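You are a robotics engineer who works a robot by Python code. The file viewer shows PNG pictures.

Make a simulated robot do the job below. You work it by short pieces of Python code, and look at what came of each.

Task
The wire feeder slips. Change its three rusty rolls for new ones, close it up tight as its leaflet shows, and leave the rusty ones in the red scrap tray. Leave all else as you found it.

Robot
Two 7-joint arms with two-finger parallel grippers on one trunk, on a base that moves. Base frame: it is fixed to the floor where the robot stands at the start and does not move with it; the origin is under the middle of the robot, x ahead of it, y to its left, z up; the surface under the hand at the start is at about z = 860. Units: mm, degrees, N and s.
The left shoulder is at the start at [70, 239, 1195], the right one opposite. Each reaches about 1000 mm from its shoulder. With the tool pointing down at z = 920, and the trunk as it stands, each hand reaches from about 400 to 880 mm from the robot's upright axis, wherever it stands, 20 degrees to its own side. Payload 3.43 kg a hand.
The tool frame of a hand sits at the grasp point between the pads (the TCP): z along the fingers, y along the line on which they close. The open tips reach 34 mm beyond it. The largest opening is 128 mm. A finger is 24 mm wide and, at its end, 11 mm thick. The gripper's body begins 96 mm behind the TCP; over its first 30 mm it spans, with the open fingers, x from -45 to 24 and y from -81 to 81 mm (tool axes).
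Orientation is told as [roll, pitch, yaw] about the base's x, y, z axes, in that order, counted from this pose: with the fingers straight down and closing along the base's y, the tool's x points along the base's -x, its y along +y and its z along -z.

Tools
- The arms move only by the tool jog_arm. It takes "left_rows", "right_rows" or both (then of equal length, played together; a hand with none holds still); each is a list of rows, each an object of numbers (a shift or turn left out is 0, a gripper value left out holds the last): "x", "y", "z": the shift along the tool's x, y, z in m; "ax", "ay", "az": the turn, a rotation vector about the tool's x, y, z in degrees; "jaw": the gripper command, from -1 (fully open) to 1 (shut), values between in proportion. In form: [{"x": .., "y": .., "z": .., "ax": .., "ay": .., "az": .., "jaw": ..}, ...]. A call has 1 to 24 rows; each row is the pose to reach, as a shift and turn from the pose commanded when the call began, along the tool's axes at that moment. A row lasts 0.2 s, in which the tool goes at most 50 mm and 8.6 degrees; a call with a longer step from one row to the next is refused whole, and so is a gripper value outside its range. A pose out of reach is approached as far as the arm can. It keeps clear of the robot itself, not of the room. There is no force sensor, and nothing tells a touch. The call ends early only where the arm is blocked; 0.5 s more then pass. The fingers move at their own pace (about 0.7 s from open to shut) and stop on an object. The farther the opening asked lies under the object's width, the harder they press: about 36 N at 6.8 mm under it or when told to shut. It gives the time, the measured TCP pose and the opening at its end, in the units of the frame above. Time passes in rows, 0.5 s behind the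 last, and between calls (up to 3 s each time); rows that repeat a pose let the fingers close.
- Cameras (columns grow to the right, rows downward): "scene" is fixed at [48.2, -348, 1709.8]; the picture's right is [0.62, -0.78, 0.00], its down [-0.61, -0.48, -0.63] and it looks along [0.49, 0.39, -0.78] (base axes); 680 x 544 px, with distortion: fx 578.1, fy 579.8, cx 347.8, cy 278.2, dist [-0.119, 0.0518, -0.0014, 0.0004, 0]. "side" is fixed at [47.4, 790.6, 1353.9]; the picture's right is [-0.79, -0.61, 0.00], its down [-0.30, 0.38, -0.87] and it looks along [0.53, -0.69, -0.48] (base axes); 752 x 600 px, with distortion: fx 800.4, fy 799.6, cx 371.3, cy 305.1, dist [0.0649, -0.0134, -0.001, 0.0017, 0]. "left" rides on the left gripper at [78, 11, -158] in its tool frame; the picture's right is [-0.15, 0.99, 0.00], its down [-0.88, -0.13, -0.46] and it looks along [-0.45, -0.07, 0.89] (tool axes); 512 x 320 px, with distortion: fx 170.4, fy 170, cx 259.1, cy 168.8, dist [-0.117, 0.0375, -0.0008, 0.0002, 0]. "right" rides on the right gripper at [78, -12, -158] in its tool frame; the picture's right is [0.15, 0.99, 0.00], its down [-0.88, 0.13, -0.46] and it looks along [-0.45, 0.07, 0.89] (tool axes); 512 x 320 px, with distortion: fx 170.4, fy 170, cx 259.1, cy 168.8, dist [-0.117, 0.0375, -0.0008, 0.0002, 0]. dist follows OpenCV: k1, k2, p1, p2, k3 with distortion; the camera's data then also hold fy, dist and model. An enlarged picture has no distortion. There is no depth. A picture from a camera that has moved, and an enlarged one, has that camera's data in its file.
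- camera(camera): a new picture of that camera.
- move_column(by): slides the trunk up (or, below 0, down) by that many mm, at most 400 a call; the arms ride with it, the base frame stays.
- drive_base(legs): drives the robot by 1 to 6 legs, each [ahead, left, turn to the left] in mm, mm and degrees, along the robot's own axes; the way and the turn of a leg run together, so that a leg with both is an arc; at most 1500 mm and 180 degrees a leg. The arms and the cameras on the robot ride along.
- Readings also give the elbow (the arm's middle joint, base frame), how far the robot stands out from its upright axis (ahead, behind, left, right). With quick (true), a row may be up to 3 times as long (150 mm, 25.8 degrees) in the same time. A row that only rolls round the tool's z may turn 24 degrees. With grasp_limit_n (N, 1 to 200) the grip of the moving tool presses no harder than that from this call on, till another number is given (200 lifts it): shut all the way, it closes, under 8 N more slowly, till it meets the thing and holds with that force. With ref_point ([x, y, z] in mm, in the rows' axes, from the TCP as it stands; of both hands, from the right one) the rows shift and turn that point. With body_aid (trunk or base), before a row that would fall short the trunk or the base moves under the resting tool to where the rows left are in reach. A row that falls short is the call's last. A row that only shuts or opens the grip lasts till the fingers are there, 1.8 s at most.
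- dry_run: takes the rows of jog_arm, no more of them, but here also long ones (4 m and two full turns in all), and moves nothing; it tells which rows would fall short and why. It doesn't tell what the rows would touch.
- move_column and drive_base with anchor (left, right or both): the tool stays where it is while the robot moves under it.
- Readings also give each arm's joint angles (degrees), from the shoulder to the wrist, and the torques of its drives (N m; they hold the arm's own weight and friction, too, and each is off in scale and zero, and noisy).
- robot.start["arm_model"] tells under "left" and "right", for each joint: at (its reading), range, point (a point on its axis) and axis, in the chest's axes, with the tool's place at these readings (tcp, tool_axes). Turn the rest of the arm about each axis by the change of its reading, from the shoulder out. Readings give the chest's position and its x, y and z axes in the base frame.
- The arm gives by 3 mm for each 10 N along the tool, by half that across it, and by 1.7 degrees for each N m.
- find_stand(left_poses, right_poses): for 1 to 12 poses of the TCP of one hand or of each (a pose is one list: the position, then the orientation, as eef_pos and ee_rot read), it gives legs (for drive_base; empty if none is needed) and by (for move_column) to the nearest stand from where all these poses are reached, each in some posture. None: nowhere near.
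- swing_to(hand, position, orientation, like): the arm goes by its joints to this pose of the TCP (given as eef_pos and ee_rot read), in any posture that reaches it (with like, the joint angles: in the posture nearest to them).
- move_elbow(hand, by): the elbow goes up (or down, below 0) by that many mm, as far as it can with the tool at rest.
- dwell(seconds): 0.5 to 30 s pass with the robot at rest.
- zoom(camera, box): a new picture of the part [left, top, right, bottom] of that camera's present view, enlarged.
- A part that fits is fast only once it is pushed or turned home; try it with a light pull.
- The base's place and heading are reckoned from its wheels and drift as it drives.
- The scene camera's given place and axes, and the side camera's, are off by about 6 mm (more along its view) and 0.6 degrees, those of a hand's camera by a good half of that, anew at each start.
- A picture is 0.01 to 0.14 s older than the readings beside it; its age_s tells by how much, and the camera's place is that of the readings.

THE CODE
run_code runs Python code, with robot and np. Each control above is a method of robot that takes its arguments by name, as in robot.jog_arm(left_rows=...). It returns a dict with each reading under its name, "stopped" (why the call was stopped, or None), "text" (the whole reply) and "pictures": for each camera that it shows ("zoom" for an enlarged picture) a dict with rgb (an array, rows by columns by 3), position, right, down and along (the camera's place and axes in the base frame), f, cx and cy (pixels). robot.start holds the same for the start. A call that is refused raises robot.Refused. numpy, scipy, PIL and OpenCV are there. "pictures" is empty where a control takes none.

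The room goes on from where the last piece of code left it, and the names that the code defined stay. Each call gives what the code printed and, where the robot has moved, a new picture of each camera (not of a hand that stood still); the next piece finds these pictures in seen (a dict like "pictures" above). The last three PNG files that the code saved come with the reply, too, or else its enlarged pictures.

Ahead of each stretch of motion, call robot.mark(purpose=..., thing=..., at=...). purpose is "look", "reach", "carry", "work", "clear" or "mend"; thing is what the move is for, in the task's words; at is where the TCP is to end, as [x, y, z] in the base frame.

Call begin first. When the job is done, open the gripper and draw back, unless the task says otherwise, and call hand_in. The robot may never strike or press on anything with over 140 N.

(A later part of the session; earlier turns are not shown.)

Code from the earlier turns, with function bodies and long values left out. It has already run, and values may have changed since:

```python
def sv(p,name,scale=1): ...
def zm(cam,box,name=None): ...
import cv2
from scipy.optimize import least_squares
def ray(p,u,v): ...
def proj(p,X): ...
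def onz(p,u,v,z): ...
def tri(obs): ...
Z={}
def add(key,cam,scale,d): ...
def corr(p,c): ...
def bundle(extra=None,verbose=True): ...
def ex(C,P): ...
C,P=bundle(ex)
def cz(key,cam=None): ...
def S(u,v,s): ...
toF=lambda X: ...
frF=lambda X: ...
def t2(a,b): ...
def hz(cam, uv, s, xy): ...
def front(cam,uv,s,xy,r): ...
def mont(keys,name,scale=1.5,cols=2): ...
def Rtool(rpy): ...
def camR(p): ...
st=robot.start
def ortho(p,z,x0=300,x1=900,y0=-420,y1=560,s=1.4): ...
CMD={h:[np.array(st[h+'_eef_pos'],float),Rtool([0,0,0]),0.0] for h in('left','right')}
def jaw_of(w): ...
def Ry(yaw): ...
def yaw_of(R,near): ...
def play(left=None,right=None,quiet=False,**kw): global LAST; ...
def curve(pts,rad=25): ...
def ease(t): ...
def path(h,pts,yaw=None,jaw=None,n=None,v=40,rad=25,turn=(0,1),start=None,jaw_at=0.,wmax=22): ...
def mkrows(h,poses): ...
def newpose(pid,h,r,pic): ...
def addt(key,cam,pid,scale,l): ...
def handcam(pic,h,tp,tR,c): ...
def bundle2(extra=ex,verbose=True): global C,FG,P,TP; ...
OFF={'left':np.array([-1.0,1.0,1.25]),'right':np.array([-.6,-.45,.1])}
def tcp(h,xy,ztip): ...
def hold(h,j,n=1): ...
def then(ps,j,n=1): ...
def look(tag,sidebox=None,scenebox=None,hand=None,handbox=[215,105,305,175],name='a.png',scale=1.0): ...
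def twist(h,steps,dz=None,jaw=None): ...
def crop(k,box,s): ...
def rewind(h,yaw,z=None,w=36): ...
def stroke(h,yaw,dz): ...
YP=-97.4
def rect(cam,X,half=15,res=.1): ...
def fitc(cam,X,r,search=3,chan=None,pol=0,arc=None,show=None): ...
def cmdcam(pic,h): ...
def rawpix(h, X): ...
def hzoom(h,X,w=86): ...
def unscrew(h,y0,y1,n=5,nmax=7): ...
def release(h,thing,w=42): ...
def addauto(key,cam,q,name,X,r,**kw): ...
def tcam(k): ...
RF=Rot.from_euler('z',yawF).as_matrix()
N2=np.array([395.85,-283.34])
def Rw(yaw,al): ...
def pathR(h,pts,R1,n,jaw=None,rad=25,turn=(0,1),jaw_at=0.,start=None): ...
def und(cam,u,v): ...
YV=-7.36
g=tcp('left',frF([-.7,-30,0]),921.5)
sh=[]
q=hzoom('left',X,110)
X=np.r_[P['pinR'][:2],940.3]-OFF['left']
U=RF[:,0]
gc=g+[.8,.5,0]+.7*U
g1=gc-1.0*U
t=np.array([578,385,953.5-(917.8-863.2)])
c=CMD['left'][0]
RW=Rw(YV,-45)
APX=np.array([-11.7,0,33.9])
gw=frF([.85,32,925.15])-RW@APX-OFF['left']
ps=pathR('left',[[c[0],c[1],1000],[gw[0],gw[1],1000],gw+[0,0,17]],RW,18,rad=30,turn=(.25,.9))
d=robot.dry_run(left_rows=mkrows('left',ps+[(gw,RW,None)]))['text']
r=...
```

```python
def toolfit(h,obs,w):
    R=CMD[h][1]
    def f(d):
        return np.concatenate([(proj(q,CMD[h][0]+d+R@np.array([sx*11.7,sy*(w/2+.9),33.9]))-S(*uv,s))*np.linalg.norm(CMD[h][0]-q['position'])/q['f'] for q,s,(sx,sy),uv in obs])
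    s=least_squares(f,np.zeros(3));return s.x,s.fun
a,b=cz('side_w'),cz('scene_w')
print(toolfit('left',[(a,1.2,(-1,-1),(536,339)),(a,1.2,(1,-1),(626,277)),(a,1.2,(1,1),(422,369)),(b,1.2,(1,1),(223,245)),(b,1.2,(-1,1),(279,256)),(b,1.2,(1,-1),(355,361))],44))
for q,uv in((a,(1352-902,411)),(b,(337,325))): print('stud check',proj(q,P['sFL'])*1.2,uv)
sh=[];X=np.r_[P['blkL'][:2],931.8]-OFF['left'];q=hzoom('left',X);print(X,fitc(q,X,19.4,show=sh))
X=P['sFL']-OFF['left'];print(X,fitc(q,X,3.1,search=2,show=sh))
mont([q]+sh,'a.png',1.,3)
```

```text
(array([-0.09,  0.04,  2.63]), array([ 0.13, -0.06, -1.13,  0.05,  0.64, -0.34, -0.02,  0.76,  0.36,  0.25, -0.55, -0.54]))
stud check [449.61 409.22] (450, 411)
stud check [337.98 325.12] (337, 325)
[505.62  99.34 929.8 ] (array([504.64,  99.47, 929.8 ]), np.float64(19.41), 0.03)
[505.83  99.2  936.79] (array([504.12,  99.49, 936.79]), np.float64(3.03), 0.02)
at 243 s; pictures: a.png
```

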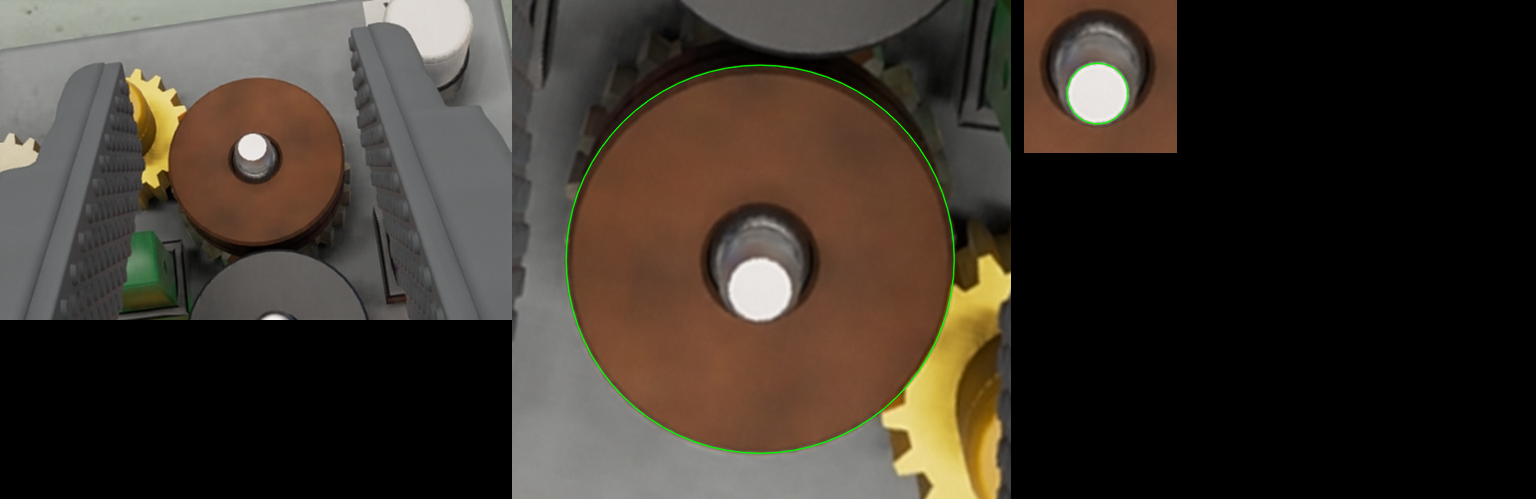

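```python
gw=frF([.85,32,925.2])-RW@APX-np.array([-.1,.3,2.55])
r=play(left=then(then(pathR('left',[gw+[0,0,12],gw],RW,6,rad=3),None),1))
Z['scene_w2']=zm('scene',[262,235,372,325]);Z['side_w2']=zm('side',[355,215,480,315]);mont(['scene_w2','side_w2'],'b.png',1.2)
```

```text
left t 245.0 cmd [520.46  97.59 954.89] -7.4 read [520.   96.1 956.7] [ 0.1 45.1 -7.2] w 38.3 
   q [  92.4   18.2 -105.2   78.7  130.4 -104.7   52.5] tq [25.32 -0.91  7.95 -1.9   0.95 -0.41  0.19]
at 245 s; pictures: scene, left, side, b.png
```

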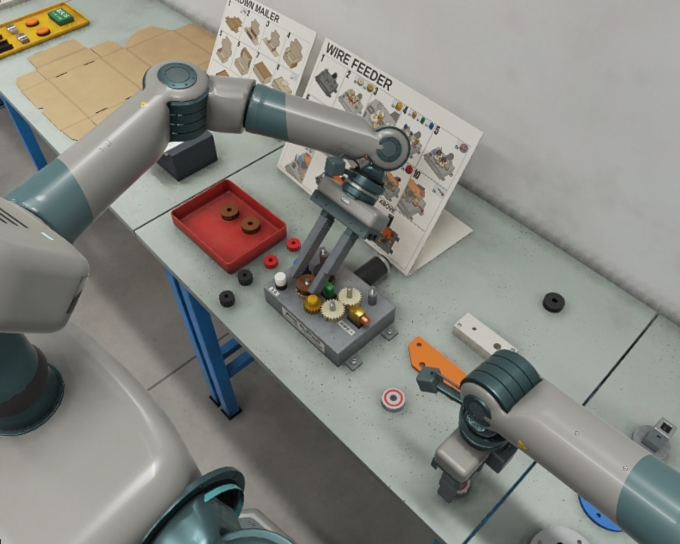

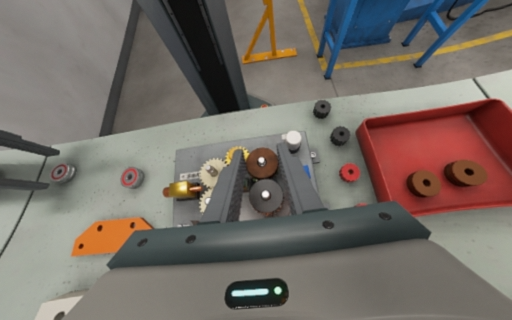

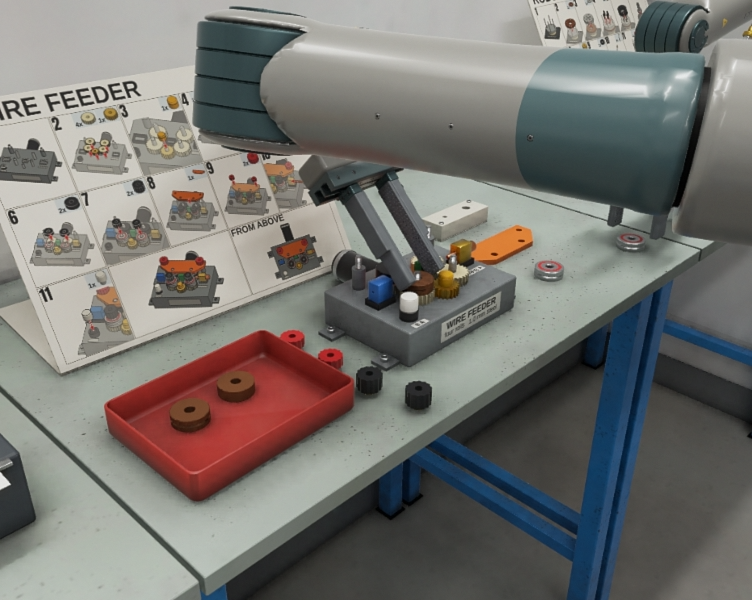

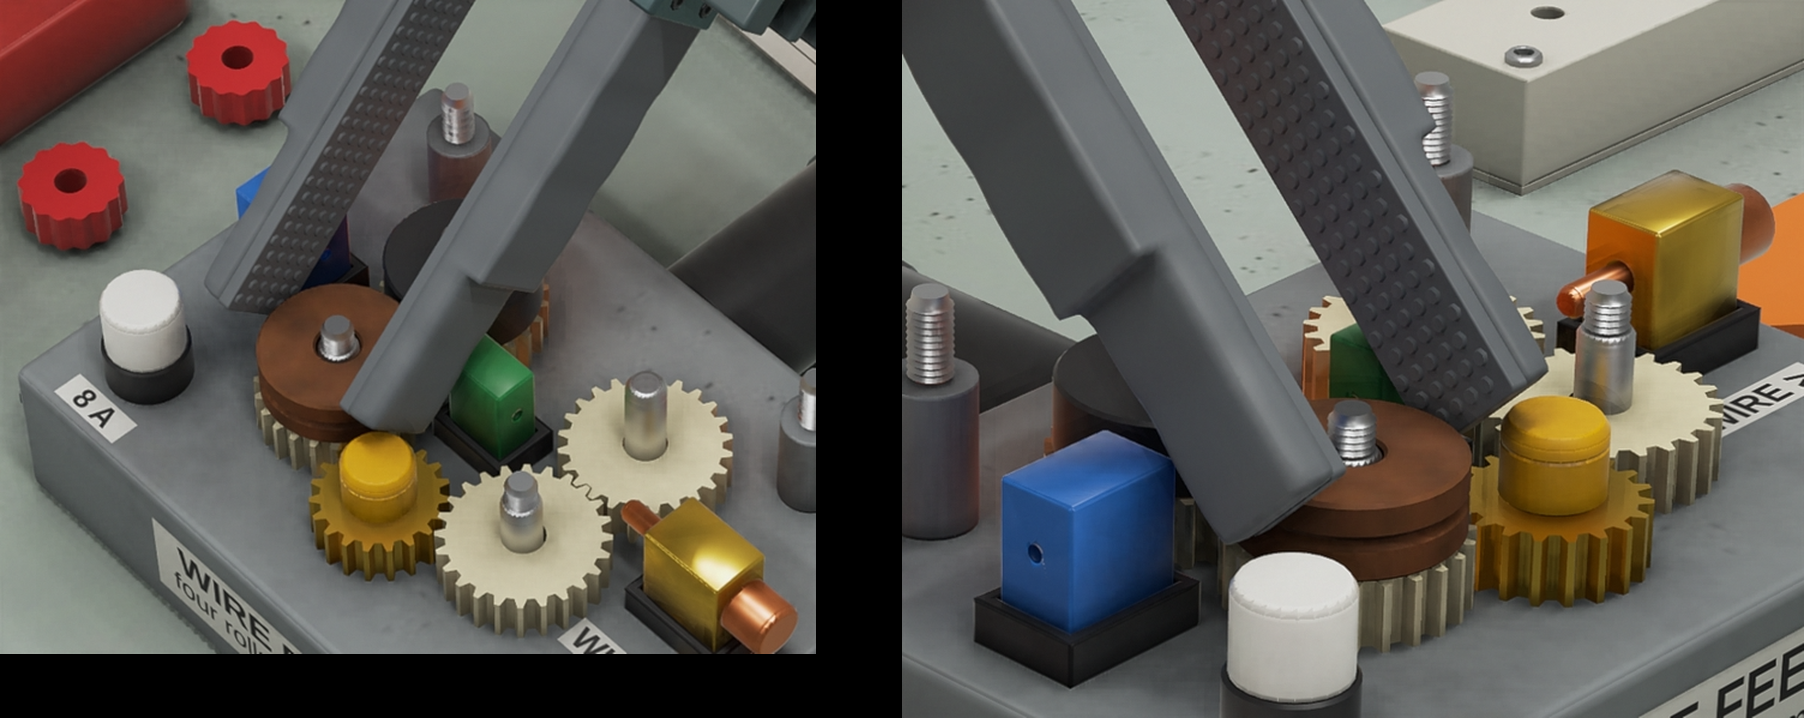

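```python
c=CMD['left'][0]
robot.mark(purpose='carry',thing='front left rusty roll, off its post',at=(c+[0,0,26]).tolist())
r=play(left=pathR('left',[c+[0,0,26]],RW,7))
Z['side_w3']=zm('side',[355,205,480,305]);sv(Z['side_w3'],'b.png')
t=c+[522-504.1,335-99.9,865.4-917.8]
for al in(-45,):
    ps=pathR('left',[c+[0,0,50],[t[0],t[1],c[2]+50],t+[0,0,3]],RW,14,rad=24)+[(t,RW,None)]
    print(robot.dry_run(left_rows=mkrows('left',ps))['text'])
```

```text
left t 246.8 cmd [520.46  97.59 980.89] -7.4 read [519.4  98.  981.6] [ 0.  45.1 -7.3] w 38.3 
   q [  94.2   18.6 -103.9   79.2  131.8 -106.3   53.7] tq [26.35  0.33  7.72 -2.26  1.02 -0.62  0.22]
every row is in reach
at 247 s; pictures: scene, left, side, b.png
```

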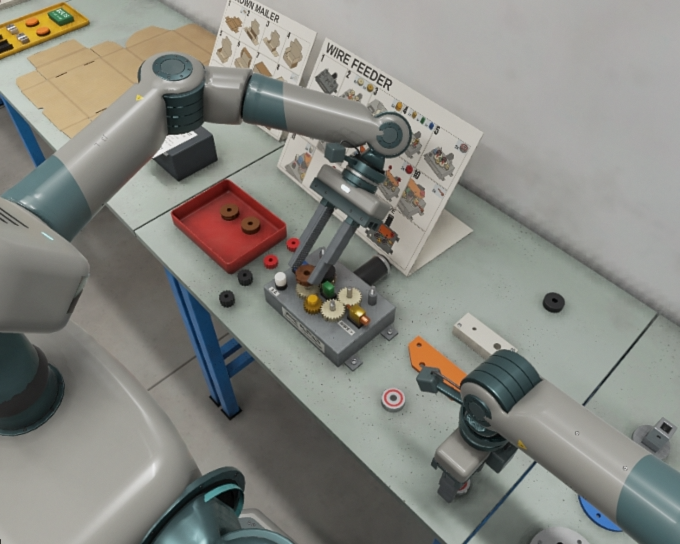

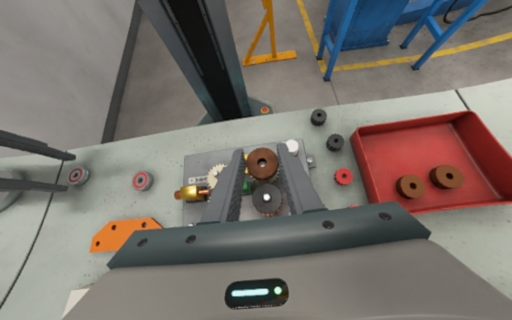

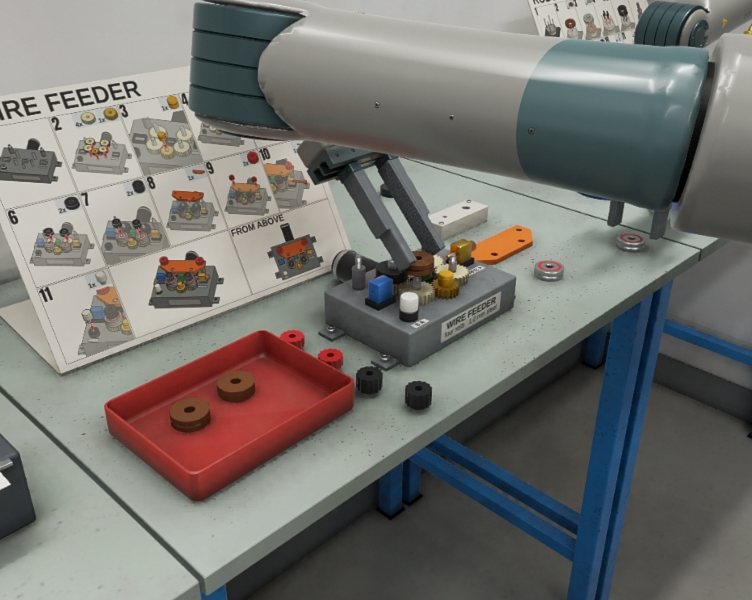

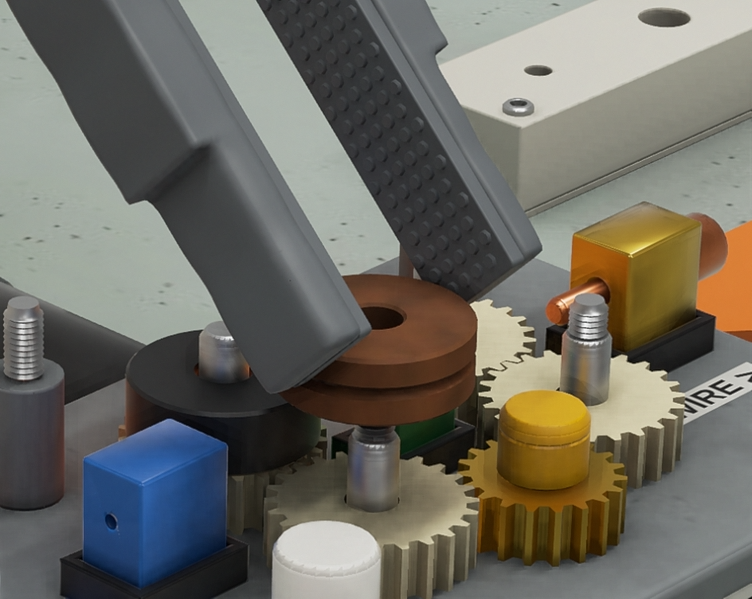

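```python
robot.mark(purpose='carry',thing='front left rusty roll, into the red scrap tray',at=t.tolist())
r=play(left=ps)
release('left','rusty roll',w=48);c=CMD['left'][0]
wait=np.array([470,335,1110.])
robot.mark(purpose='clear',thing='rusty roll in the red scrap tray',at=wait.tolist())
r=play(left=pathR('left',[c+[0,0,90],wait],Ry(YP),16,rad=50,turn=(.2,1)))
```

```text
left t 250.7 cmd [538.36 332.69 902.49] -7.4 read [536.1 333.9 904.8] [-0.1 45.1 -7.4] w 38.3 
   q [  96.2   36.  -121.7   76.7  123.1 -104.3   26.7] tq [24.13 -2.14  6.6  -3.45  0.65 -0.88  0.19]
left t 255.2 cmd [ 470.  335. 1110.] -97.4 read [ 469.9  334.5 1112.5] [ -0.1   0.1 -97.5] w 48.4 
   q [117.8  62.8 -98.4 121.9 109.3 -97.3 -38. ] tq [13.01 -7.87  7.32 -4.26  0.16 -0.1   0.07]
at 255 s; pictures: scene, left, side
```

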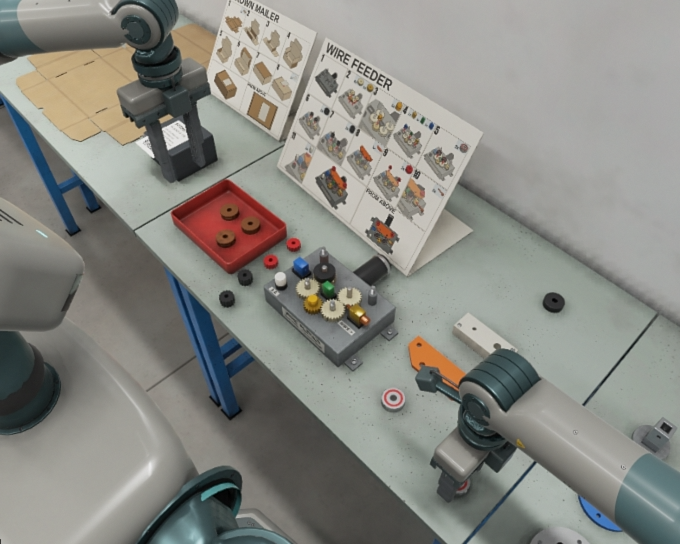

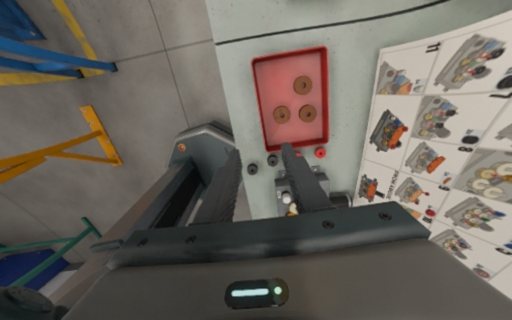

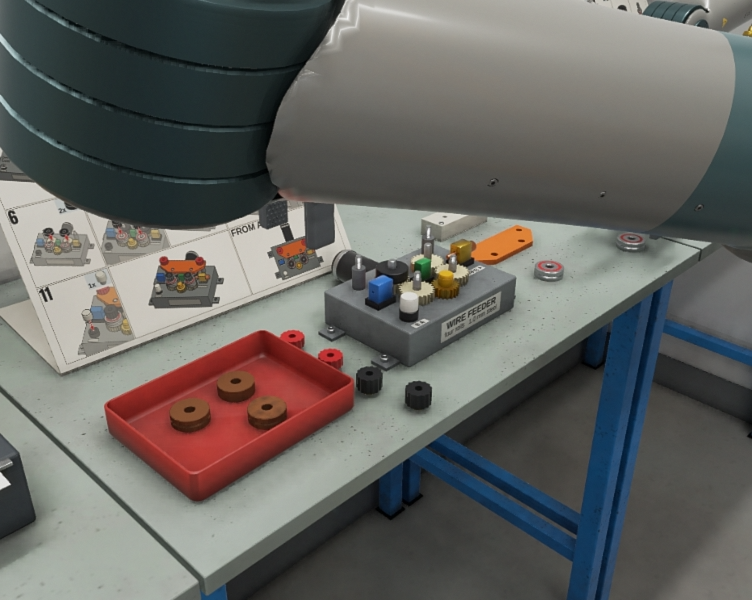

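```python
for k in('scene1','side1'): print(k,fitc(cz(k),P['n1'],15.3),fitc(cz(k),P['n1'],11.4))
g=np.r_[N2,900.7]
robot.mark(purpose='reach',thing='new grooved roll',at=g.tolist())
r=play(right=then(path('right',[g+[0,0,10],g],n=4,rad=5),1))
assert 35<r['right_grip_width']<41
t=tcp('right',P['sFL'],951)
robot.mark(purpose='carry',thing='new grooved roll, to the front left post',at=(t-[0,0,19]).tolist())
r=play(right=path('right',[[g[0],g[1],1010],[t[0],t[1],1010],t],n=19,rad=45))
def inhand(h,r0,zguess,rr,**kw):
    # centre of a level circle of true radius r0 held in the hand, in the commanded frame
    X=np.r_[CMD[h][0][:2],zguess];q=hzoom(h,X)
    for i in range(2):
        Y,rm,e=fitc(q,X,r0,**kw);X=q['position']+(Y-q['position'])*r0/rm
    return X,e,q
Z['scene_i']=zm('scene',[255,230,365,320]);Z['side_i']=zm('side',[355,215,480,315]);Z['right_i']=zm('right',[185,85,345,205])
mont(['scene_i','side_i'],'b.png',1.2);sv(Z['right_i'],'a.png',2)
```

```text
scene1 (array([ 445.57, -131.38,  873.74]), np.float64(15.38), 0.03) (array([ 445.57, -131.37,  873.74]), np.float64(11.52), 0.02)
side1 (array([ 445.61, -131.54,  873.74]), np.float64(15.41), 0.02) (array([ 445.62, -131.54,  873.74]), np.float64(11.52), 0.03)
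right t 258.0 cmd [ 395.85 -283.34  900.7 ] -97.4 read [ 395.5 -284.1  900.6] [ -0.3  -0.1 -97.4] w 38.2 
   q [  96.7   61.6 -110.4  140.6  -99.2   78.4   -3.3] tq [15.03 -2.31  9.42 -0.46 -0.13 -0.06  0.  ]
right t 262.7 cmd [504.23  99.   985.  ] -97.4 read [501.5  99.6 984.7] [ -0.1   0.  -97.4] w 38.2 
   q [101.8   3.9 -99.3 100.4 -79.9  79.6  12. ] tq [24.53  2.12 11.57 -2.68 -0.24 -0.04 -0.01]
at 263 s; pictures: scene, right, side, b.png, a.png
```

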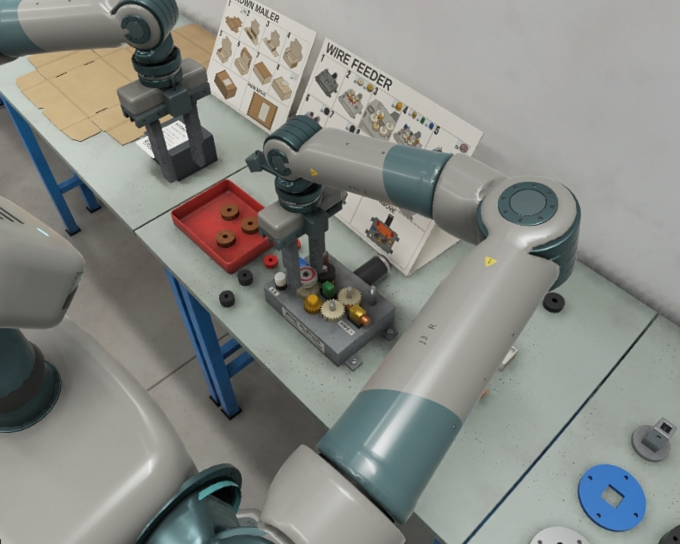

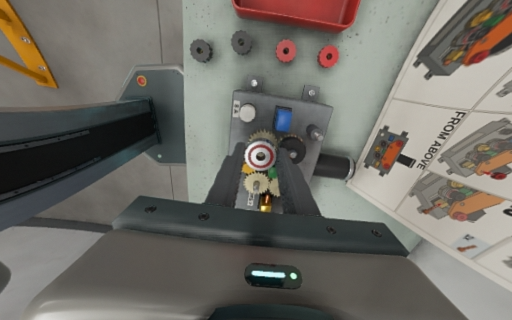

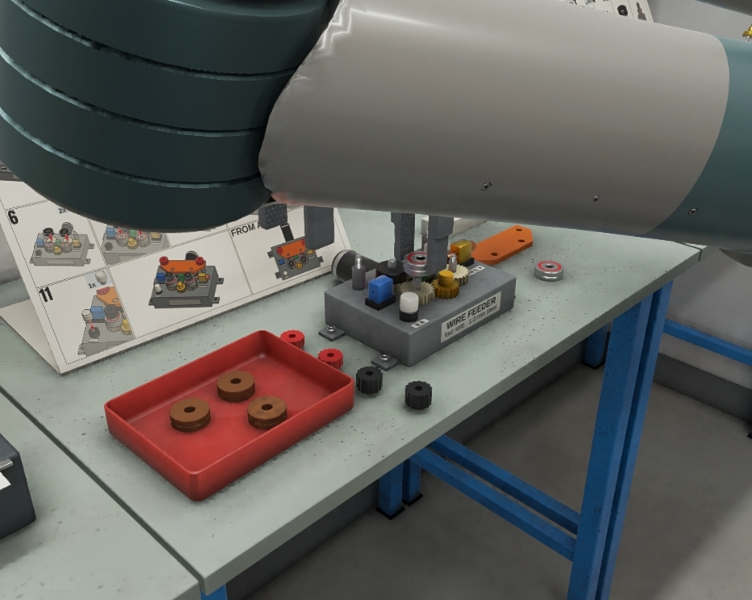

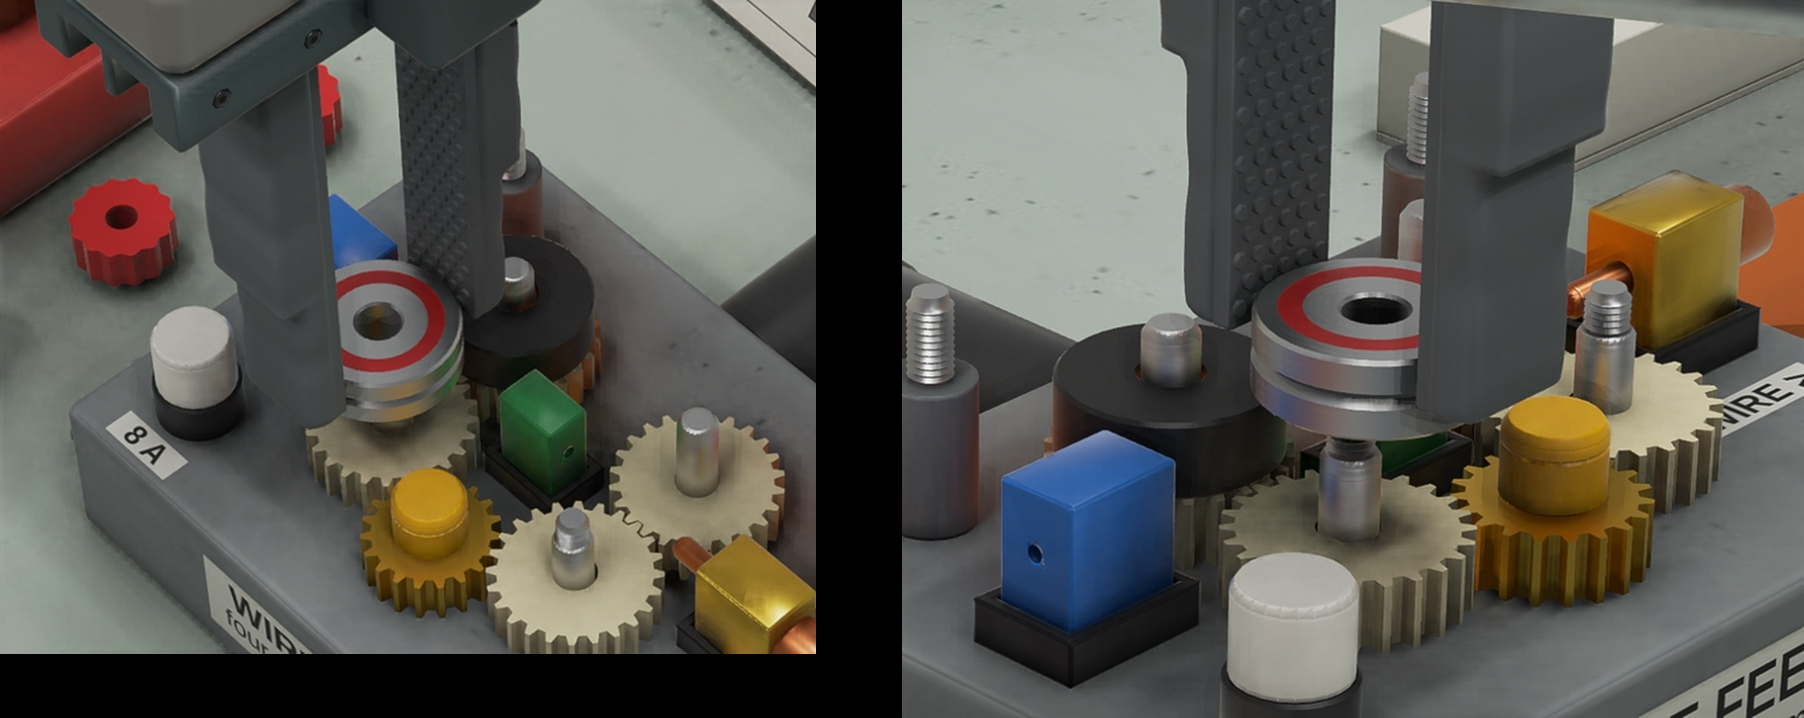

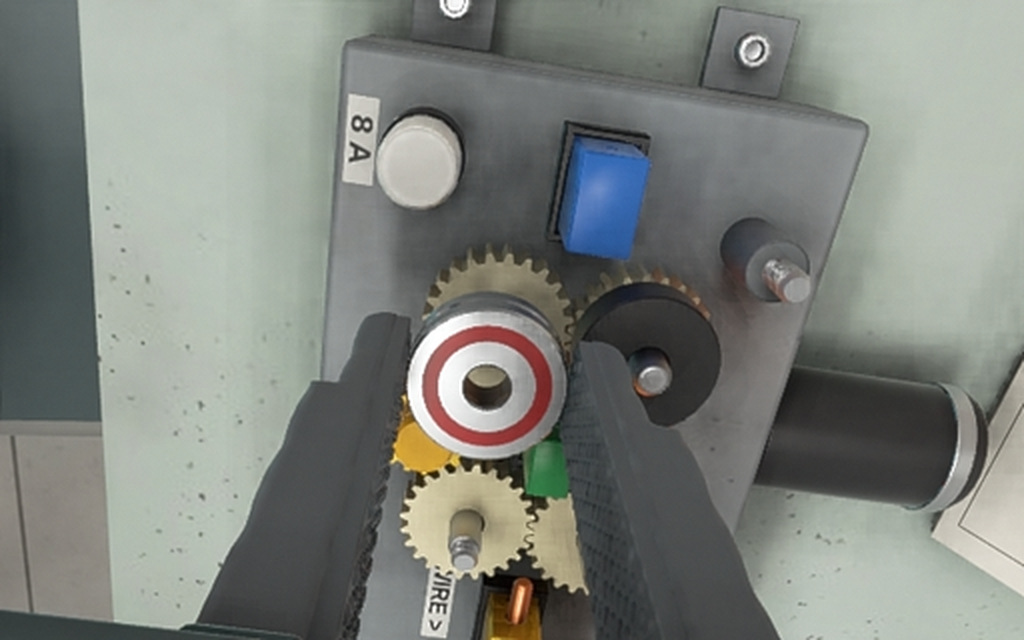

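```python
def tri_circle(cams,X,r,show=None,search=4,**kw):
    ob=[]
    for q in cams:
        Y,rm,e=fitc(q,X,r,search=search,show=show,**kw);ob.append((q,*proj(q,Y)));print('  ',Y,rm,e)
    A=np.zeros((3,3));b=np.zeros(3)
    for p,u,v in ob:
        o,d=ray(p,u,v);M=np.eye(3)-np.outer(d,d);A+=M;b+=M@o
    return np.linalg.solve(A,b),tri(ob)[1]
sh=[];RED=(1,-.5,-.5)
Xr,e=tri_circle([cz('scene_i'),cz('side_i')],np.r_[P['sFL'][:2]-[2,0],957.5],11.5,show=sh,chan=RED,pol=1);print(Xr,e,'post',P['sFL'],P['blkL'])
print(inhand('right',11.5,957.5,0,chan=RED,pol=1)[:2])
mont(sh,'a.png',1.3)
```

```text
[500.95  99.19 957.5 ] 11.53 0.03
   [501.04  99.07 957.5 ] 11.53 0.04
[500.95  99.18 957.55] [0. 0.] post [504.33  99.8  938.79] [504.12  99.94 953.78]
(array([504.02,  98.63, 957.99]), 0.02)
at 263 s; pictures: a.png
```

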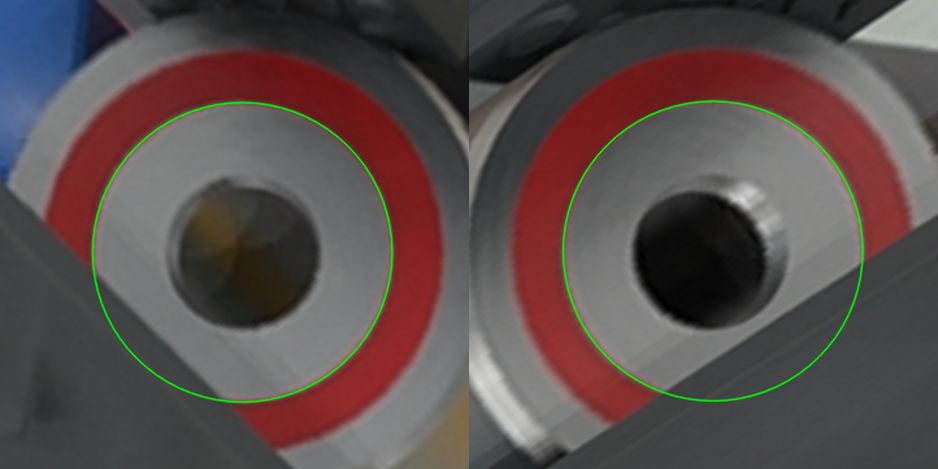

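```python
POST={'FL':(P['sFL'][:2]+P['blkL'][:2])/2,'FR':P['blkR'][:2].copy(),'RR':P['pinR'][:2].copy(),'RL':P['pinL'][:2].copy(),'BL':(P['sBL'][:2]+P['redL'][:2])/2,'BR':(P['sBR'][:2]+P['redR'][:2])/2}
def fixzoom(cam,X):
    q=corr(st['pictures'][cam],C[cam]);p=st['pictures'][cam];d=np.asarray(X)-q['position'];x,y=d@q['right']/(d@q['along']),d@q['down']/(d@q['along'])
    r2=x*x+y*y;k=1+p['dist'][0]*r2+p['dist'][1]*r2*r2;u,v=p['cx']+p['f']*x*k,p['cy']+p['fy']*y*k
    H,W=p['rgb'].shape[:2];w,hh=W/12,H/12
    return corr(zm(cam,[int(u-w),int(v-hh),int(u+w),int(v+hh)]),C[cam])
def locate(X,r,name='b.png',**kw):
    qs=[fixzoom('scene',X),fixzoom('side',X)];sh=[]
    Y,e=tri_circle(qs,np.array(X,float),r,show=sh,**kw)
    for q in qs:
        im=q['rgb'].copy();a=np.radians(np.arange(0,360,12));uv=proj(q,Y+np.c_[r*np.cos(a),r*np.sin(a),0*a])
        for u,v in uv: cv2.circle(im,(int(round(u)),int(round(v))),1,(0,255,0),-1)
        q['rgb']=im
    if name: mont(qs,name,1.)
    return Y,e
t=CMD['right'][0]+np.r_[POST['FL']-Xr[:2],-3.6]
r=play(right=path('right',[t],n=3))
Xr,e=locate(np.r_[POST['FL'],954],11.5,chan=RED,pol=1);print(Xr,e,POST['FL']-Xr[:2])
```

```text
right t 263.6 cmd [507.5  99.7 981.4] -97.4 read [505.9  97.5 983.1] [ -0.2   0.  -97.4] w 38.2 
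   q [101.5   4.  -99.5  99.8 -80.1  79.6  11.4] tq [24.48  0.87 11.64 -3.3  -0.24 -0.13 -0.07]
   [505.39  98.59 954.  ] 11.53 0.03
   [506.    96.21 954.  ] 11.58 0.05
[504.79  98.   955.02] [0. 0.] [-0.57  1.88]
at 264 s; pictures: scene, right, side, b.png
```

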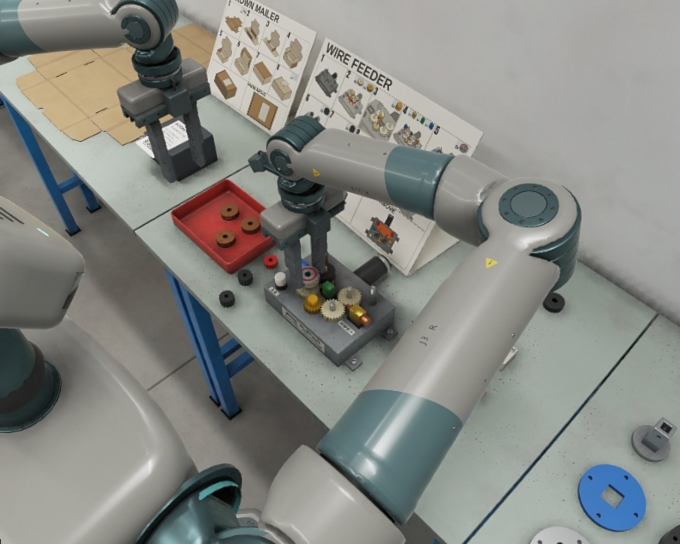

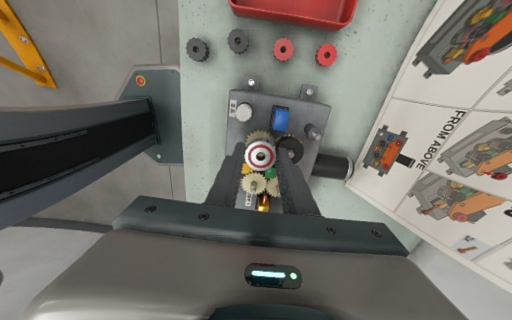

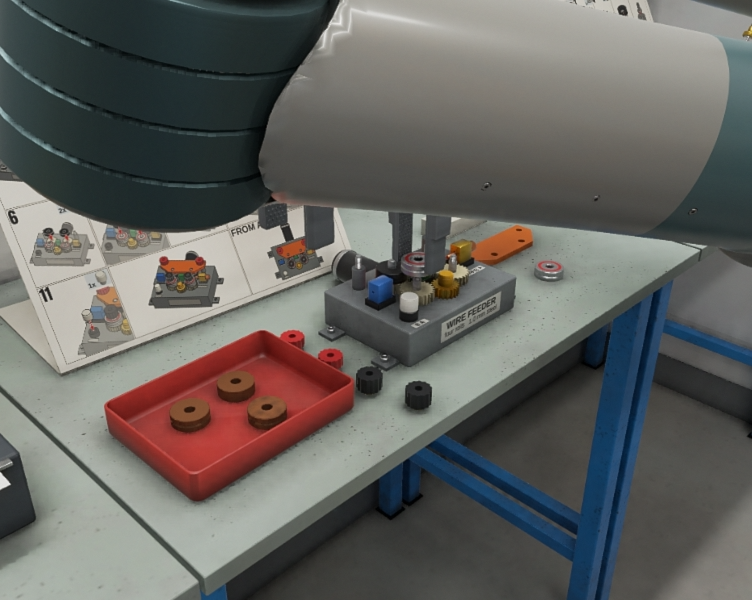

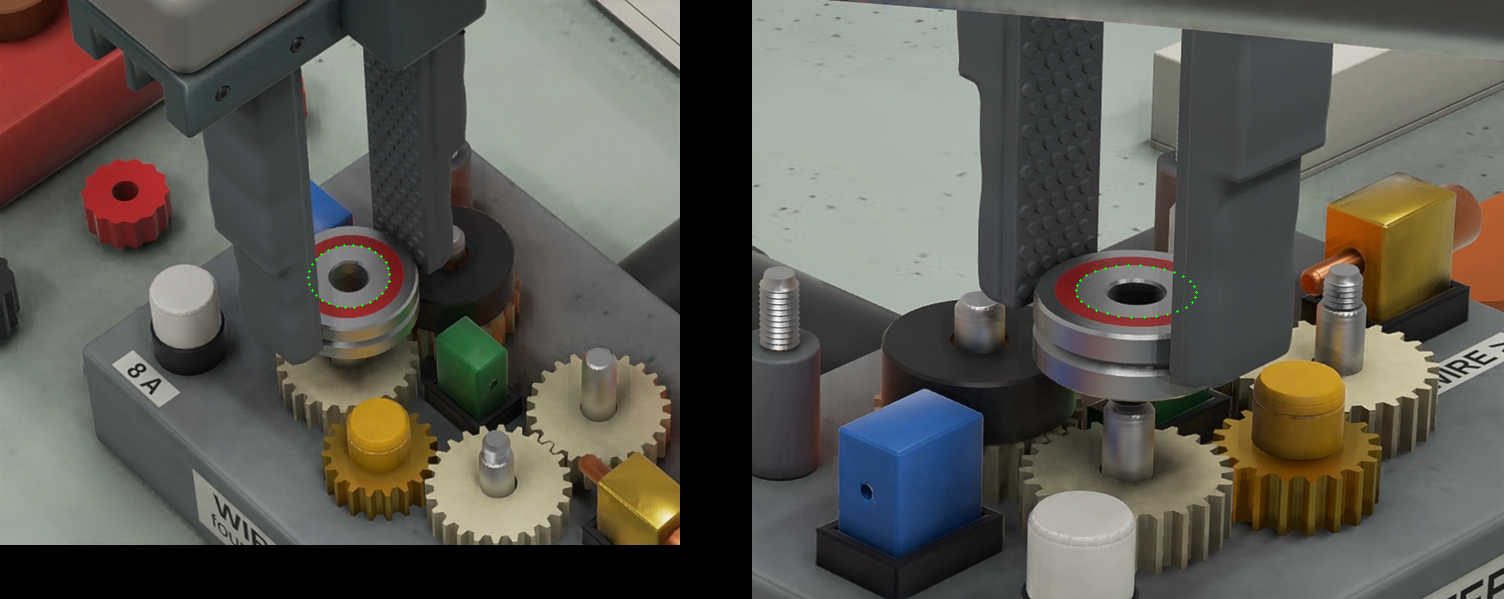

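```python
c=CMD['right'][0];a=c+[-.4,1.6,-1.2];t=a+[0,0,-14.8]
r=play(right=[(a,Ry(YP),None)]+path('right',[t],n=6,start=(a,YP)))
Xr,e=locate(np.r_[POST['FL'],939],11.5,chan=RED,pol=1);print(Xr,e,POST['FL']-Xr[:2])
```

```text
right t 265.3 cmd [507.1 101.3 965.4] -97.4 read [504.9 100.8 973.5] [  0.1   0.1 -97.4] w 38.2 
   q [ 101.     3.5 -100.8   99.5  -80.8   78.2   11.5] tq [17.87 -0.71  6.12 -2.06 -0.03 -0.16 -0.06]
   [509.12 104.55 939.  ] 11.59 0.03
   [508.31  98.34 939.  ] 11.4 0.36
[506.4  102.41 941.85] [0.9 0.9] [-2.17 -2.53]
at 265 s; pictures: scene, right, side, b.png
```

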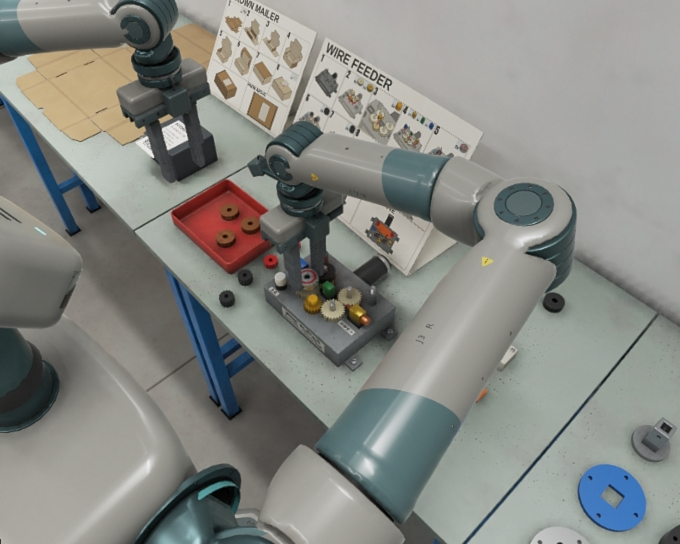

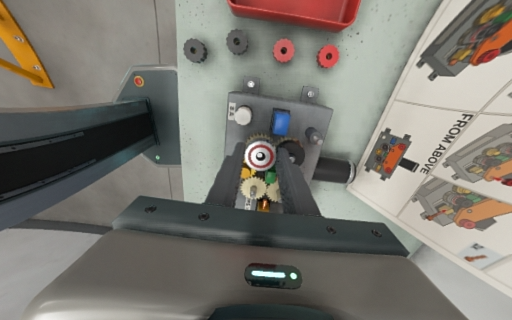

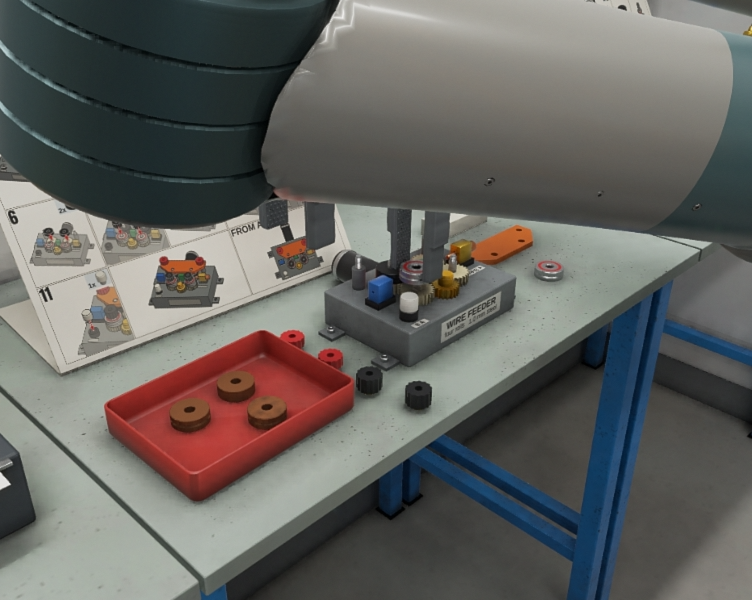

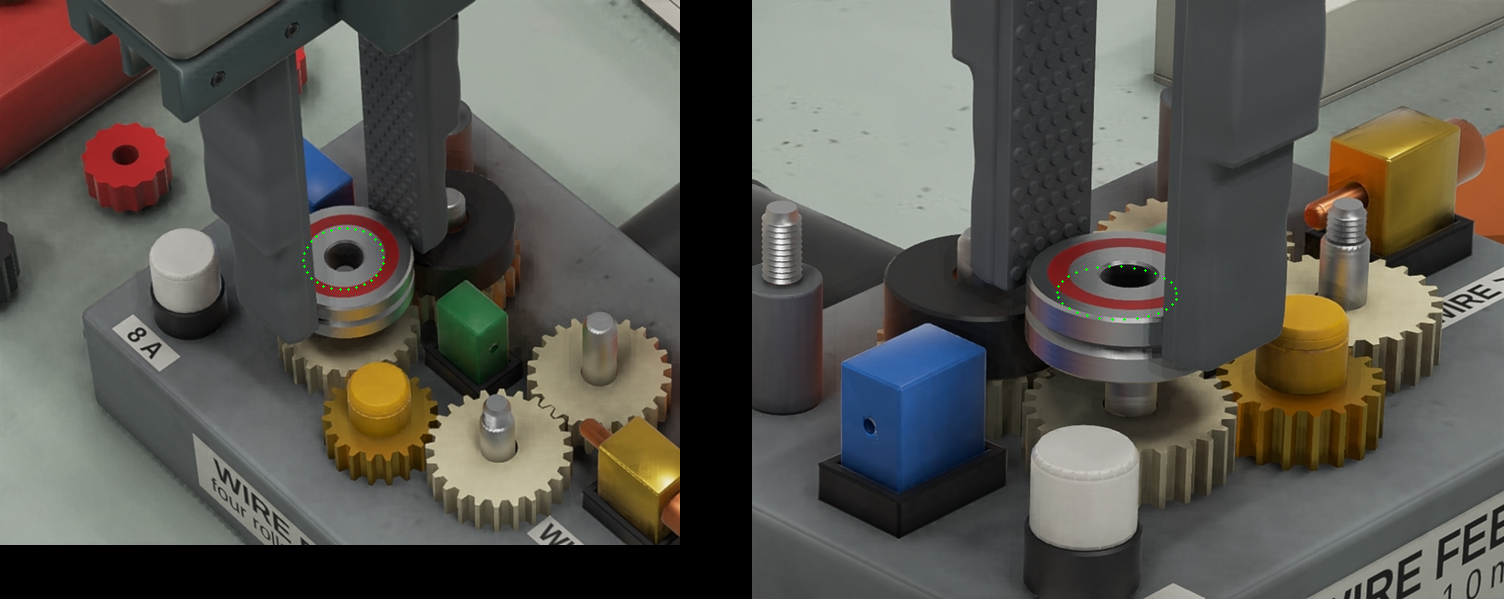

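```python
Xr,e=locate(np.r_[POST['FL'],945.5],11.5,chan=RED,pol=1,name=None);print(Xr,e,POST['FL']-Xr[:2],toF(Xr))
Y,e2,q=inhand('right',11.5,CMD['right'][0][2]-27,0,chan=RED,pol=1);print(Y-CMD['right'][0],e2)
sv(q,'a.png',2)
```

```text
[505.31 100.86 945.5 ] 11.54 0.03
   [505.4  100.24 945.5 ] 11.59 0.04
[505.12 100.69 945.78] [0. 0.] [-0.89 -0.81] [  1.08  32.82 945.78]
[ -0.2   -0.44 -27.16] 0.02
at 265 s; pictures: a.png
```

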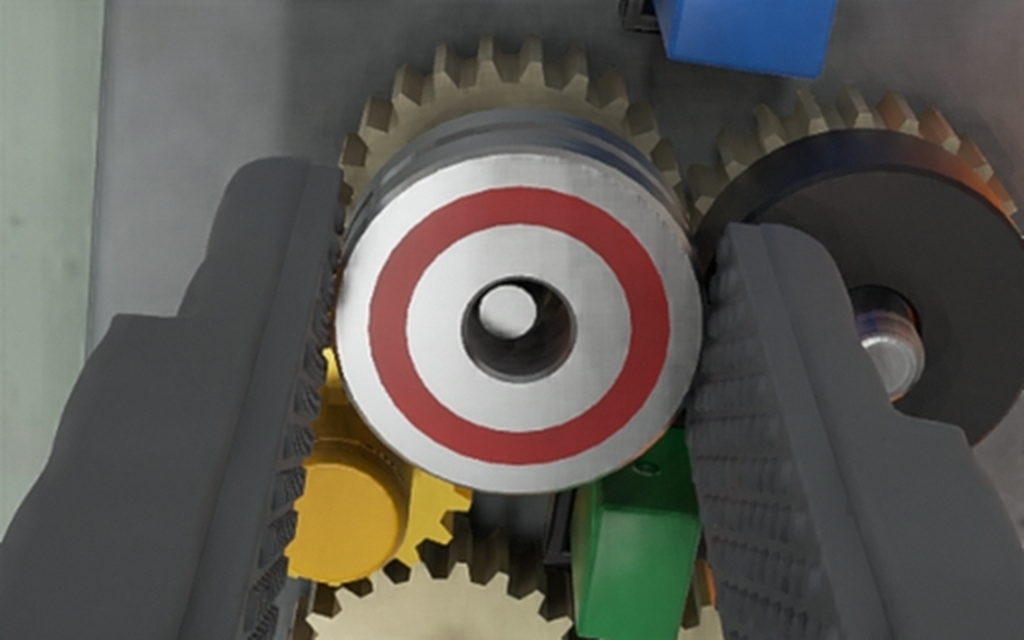

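```python
a=np.array([507.1,101.3,970.8]);b=np.array([506.1,100.3,970.8]);t=np.array([506.1,100.3,965.4])
robot.mark(purpose='work',thing='new grooved roll, over the shoulder of its post',at=t.tolist())
r=play(right=[(a,Ry(YP),None),(b,Ry(YP),None),(b-[0,0,.5],Ry(YP),None)]+path('right',[t],n=4,start=(b-[0,0,.5],YP)))
Xr,e=locate(np.r_[POST['FL'],r['right_eef_pos'][2]-27.5],11.5,chan=RED,pol=1);print(Xr,e,POST['FL']-Xr[:2])
```

```text
right t 266.9 cmd [506.1 100.3 965.4] -97.4 read [505.2  99.3 966.9] [  0.    0.  -97.4] w 38.2 
   q [ 100.6    3.6 -101.1   99.9  -81.2   78.    11.8] tq [24.52  0.82 11.51 -3.08 -0.22 -0.13  0.01]
   [504.6   99.98 939.4 ] 11.51 0.03
   [504.72  98.67 939.4 ] 11.55 0.03
[504.17  99.6  939.99] [0.1 0.1] [0.05 0.28]
at 267 s; pictures: scene, right, side, b.png
```

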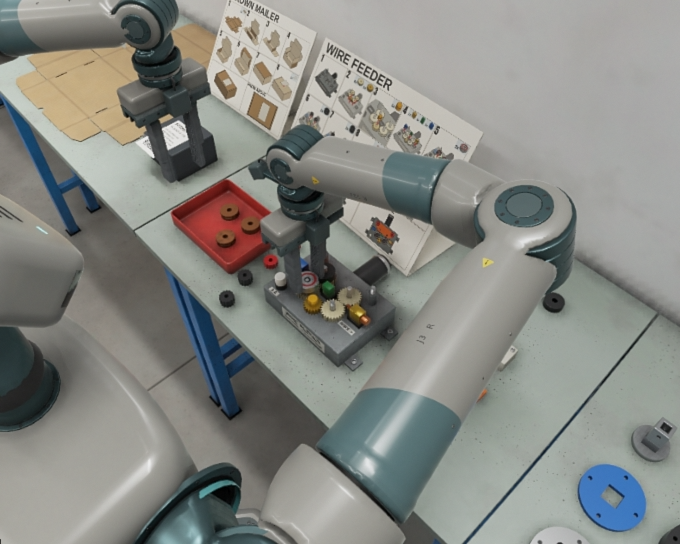

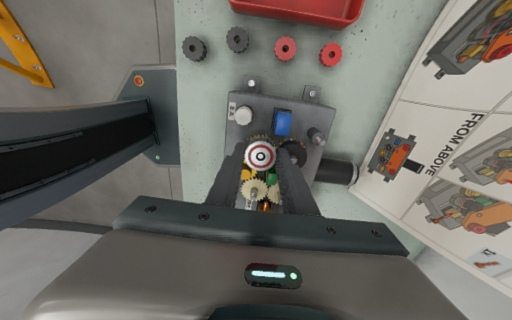

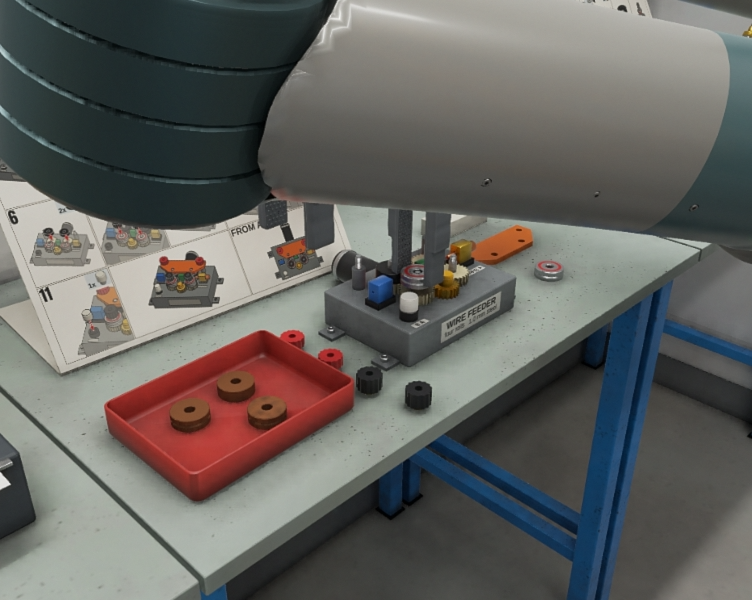

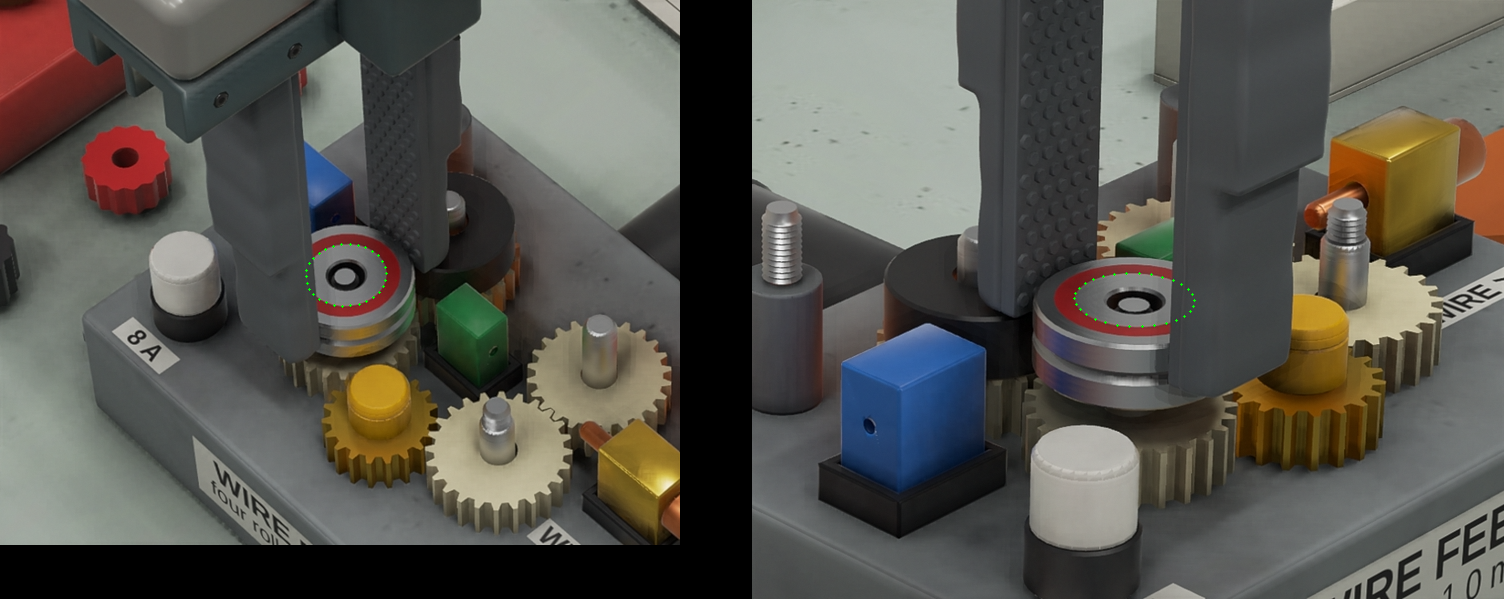

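```python
t=CMD['right'][0]+[0,0,-1.3]
r=play(right=[(t,Ry(YP),None),(t,Ry(YP),None),(t,Ry(YP),jaw_of(44))])
Xr,e=locate(np.r_[POST['FL'],932],11.5,chan=RED,pol=1);print(Xr,e,POST['FL']-Xr[:2])
```

```text
right t 267.8 cmd [506.1 100.3 964.1] -97.4 read [505.   98.9 965.7] [ -0.1   0.1 -97.3] w 43.9 
   q [ 100.5    3.8 -101.2  100.1  -81.4   77.8   11.8] tq [24.01  2.09 10.03 -3.68 -0.59  0.29  0.02]
   [504.02  99.83 932.  ] 11.5 0.03
   [503.98 100.27 932.  ] 11.48 0.02
[504.17  99.95 931.8 ] [0. 0.] [ 0.06 -0.08]
at 268 s; pictures: scene, right, side, b.png
```

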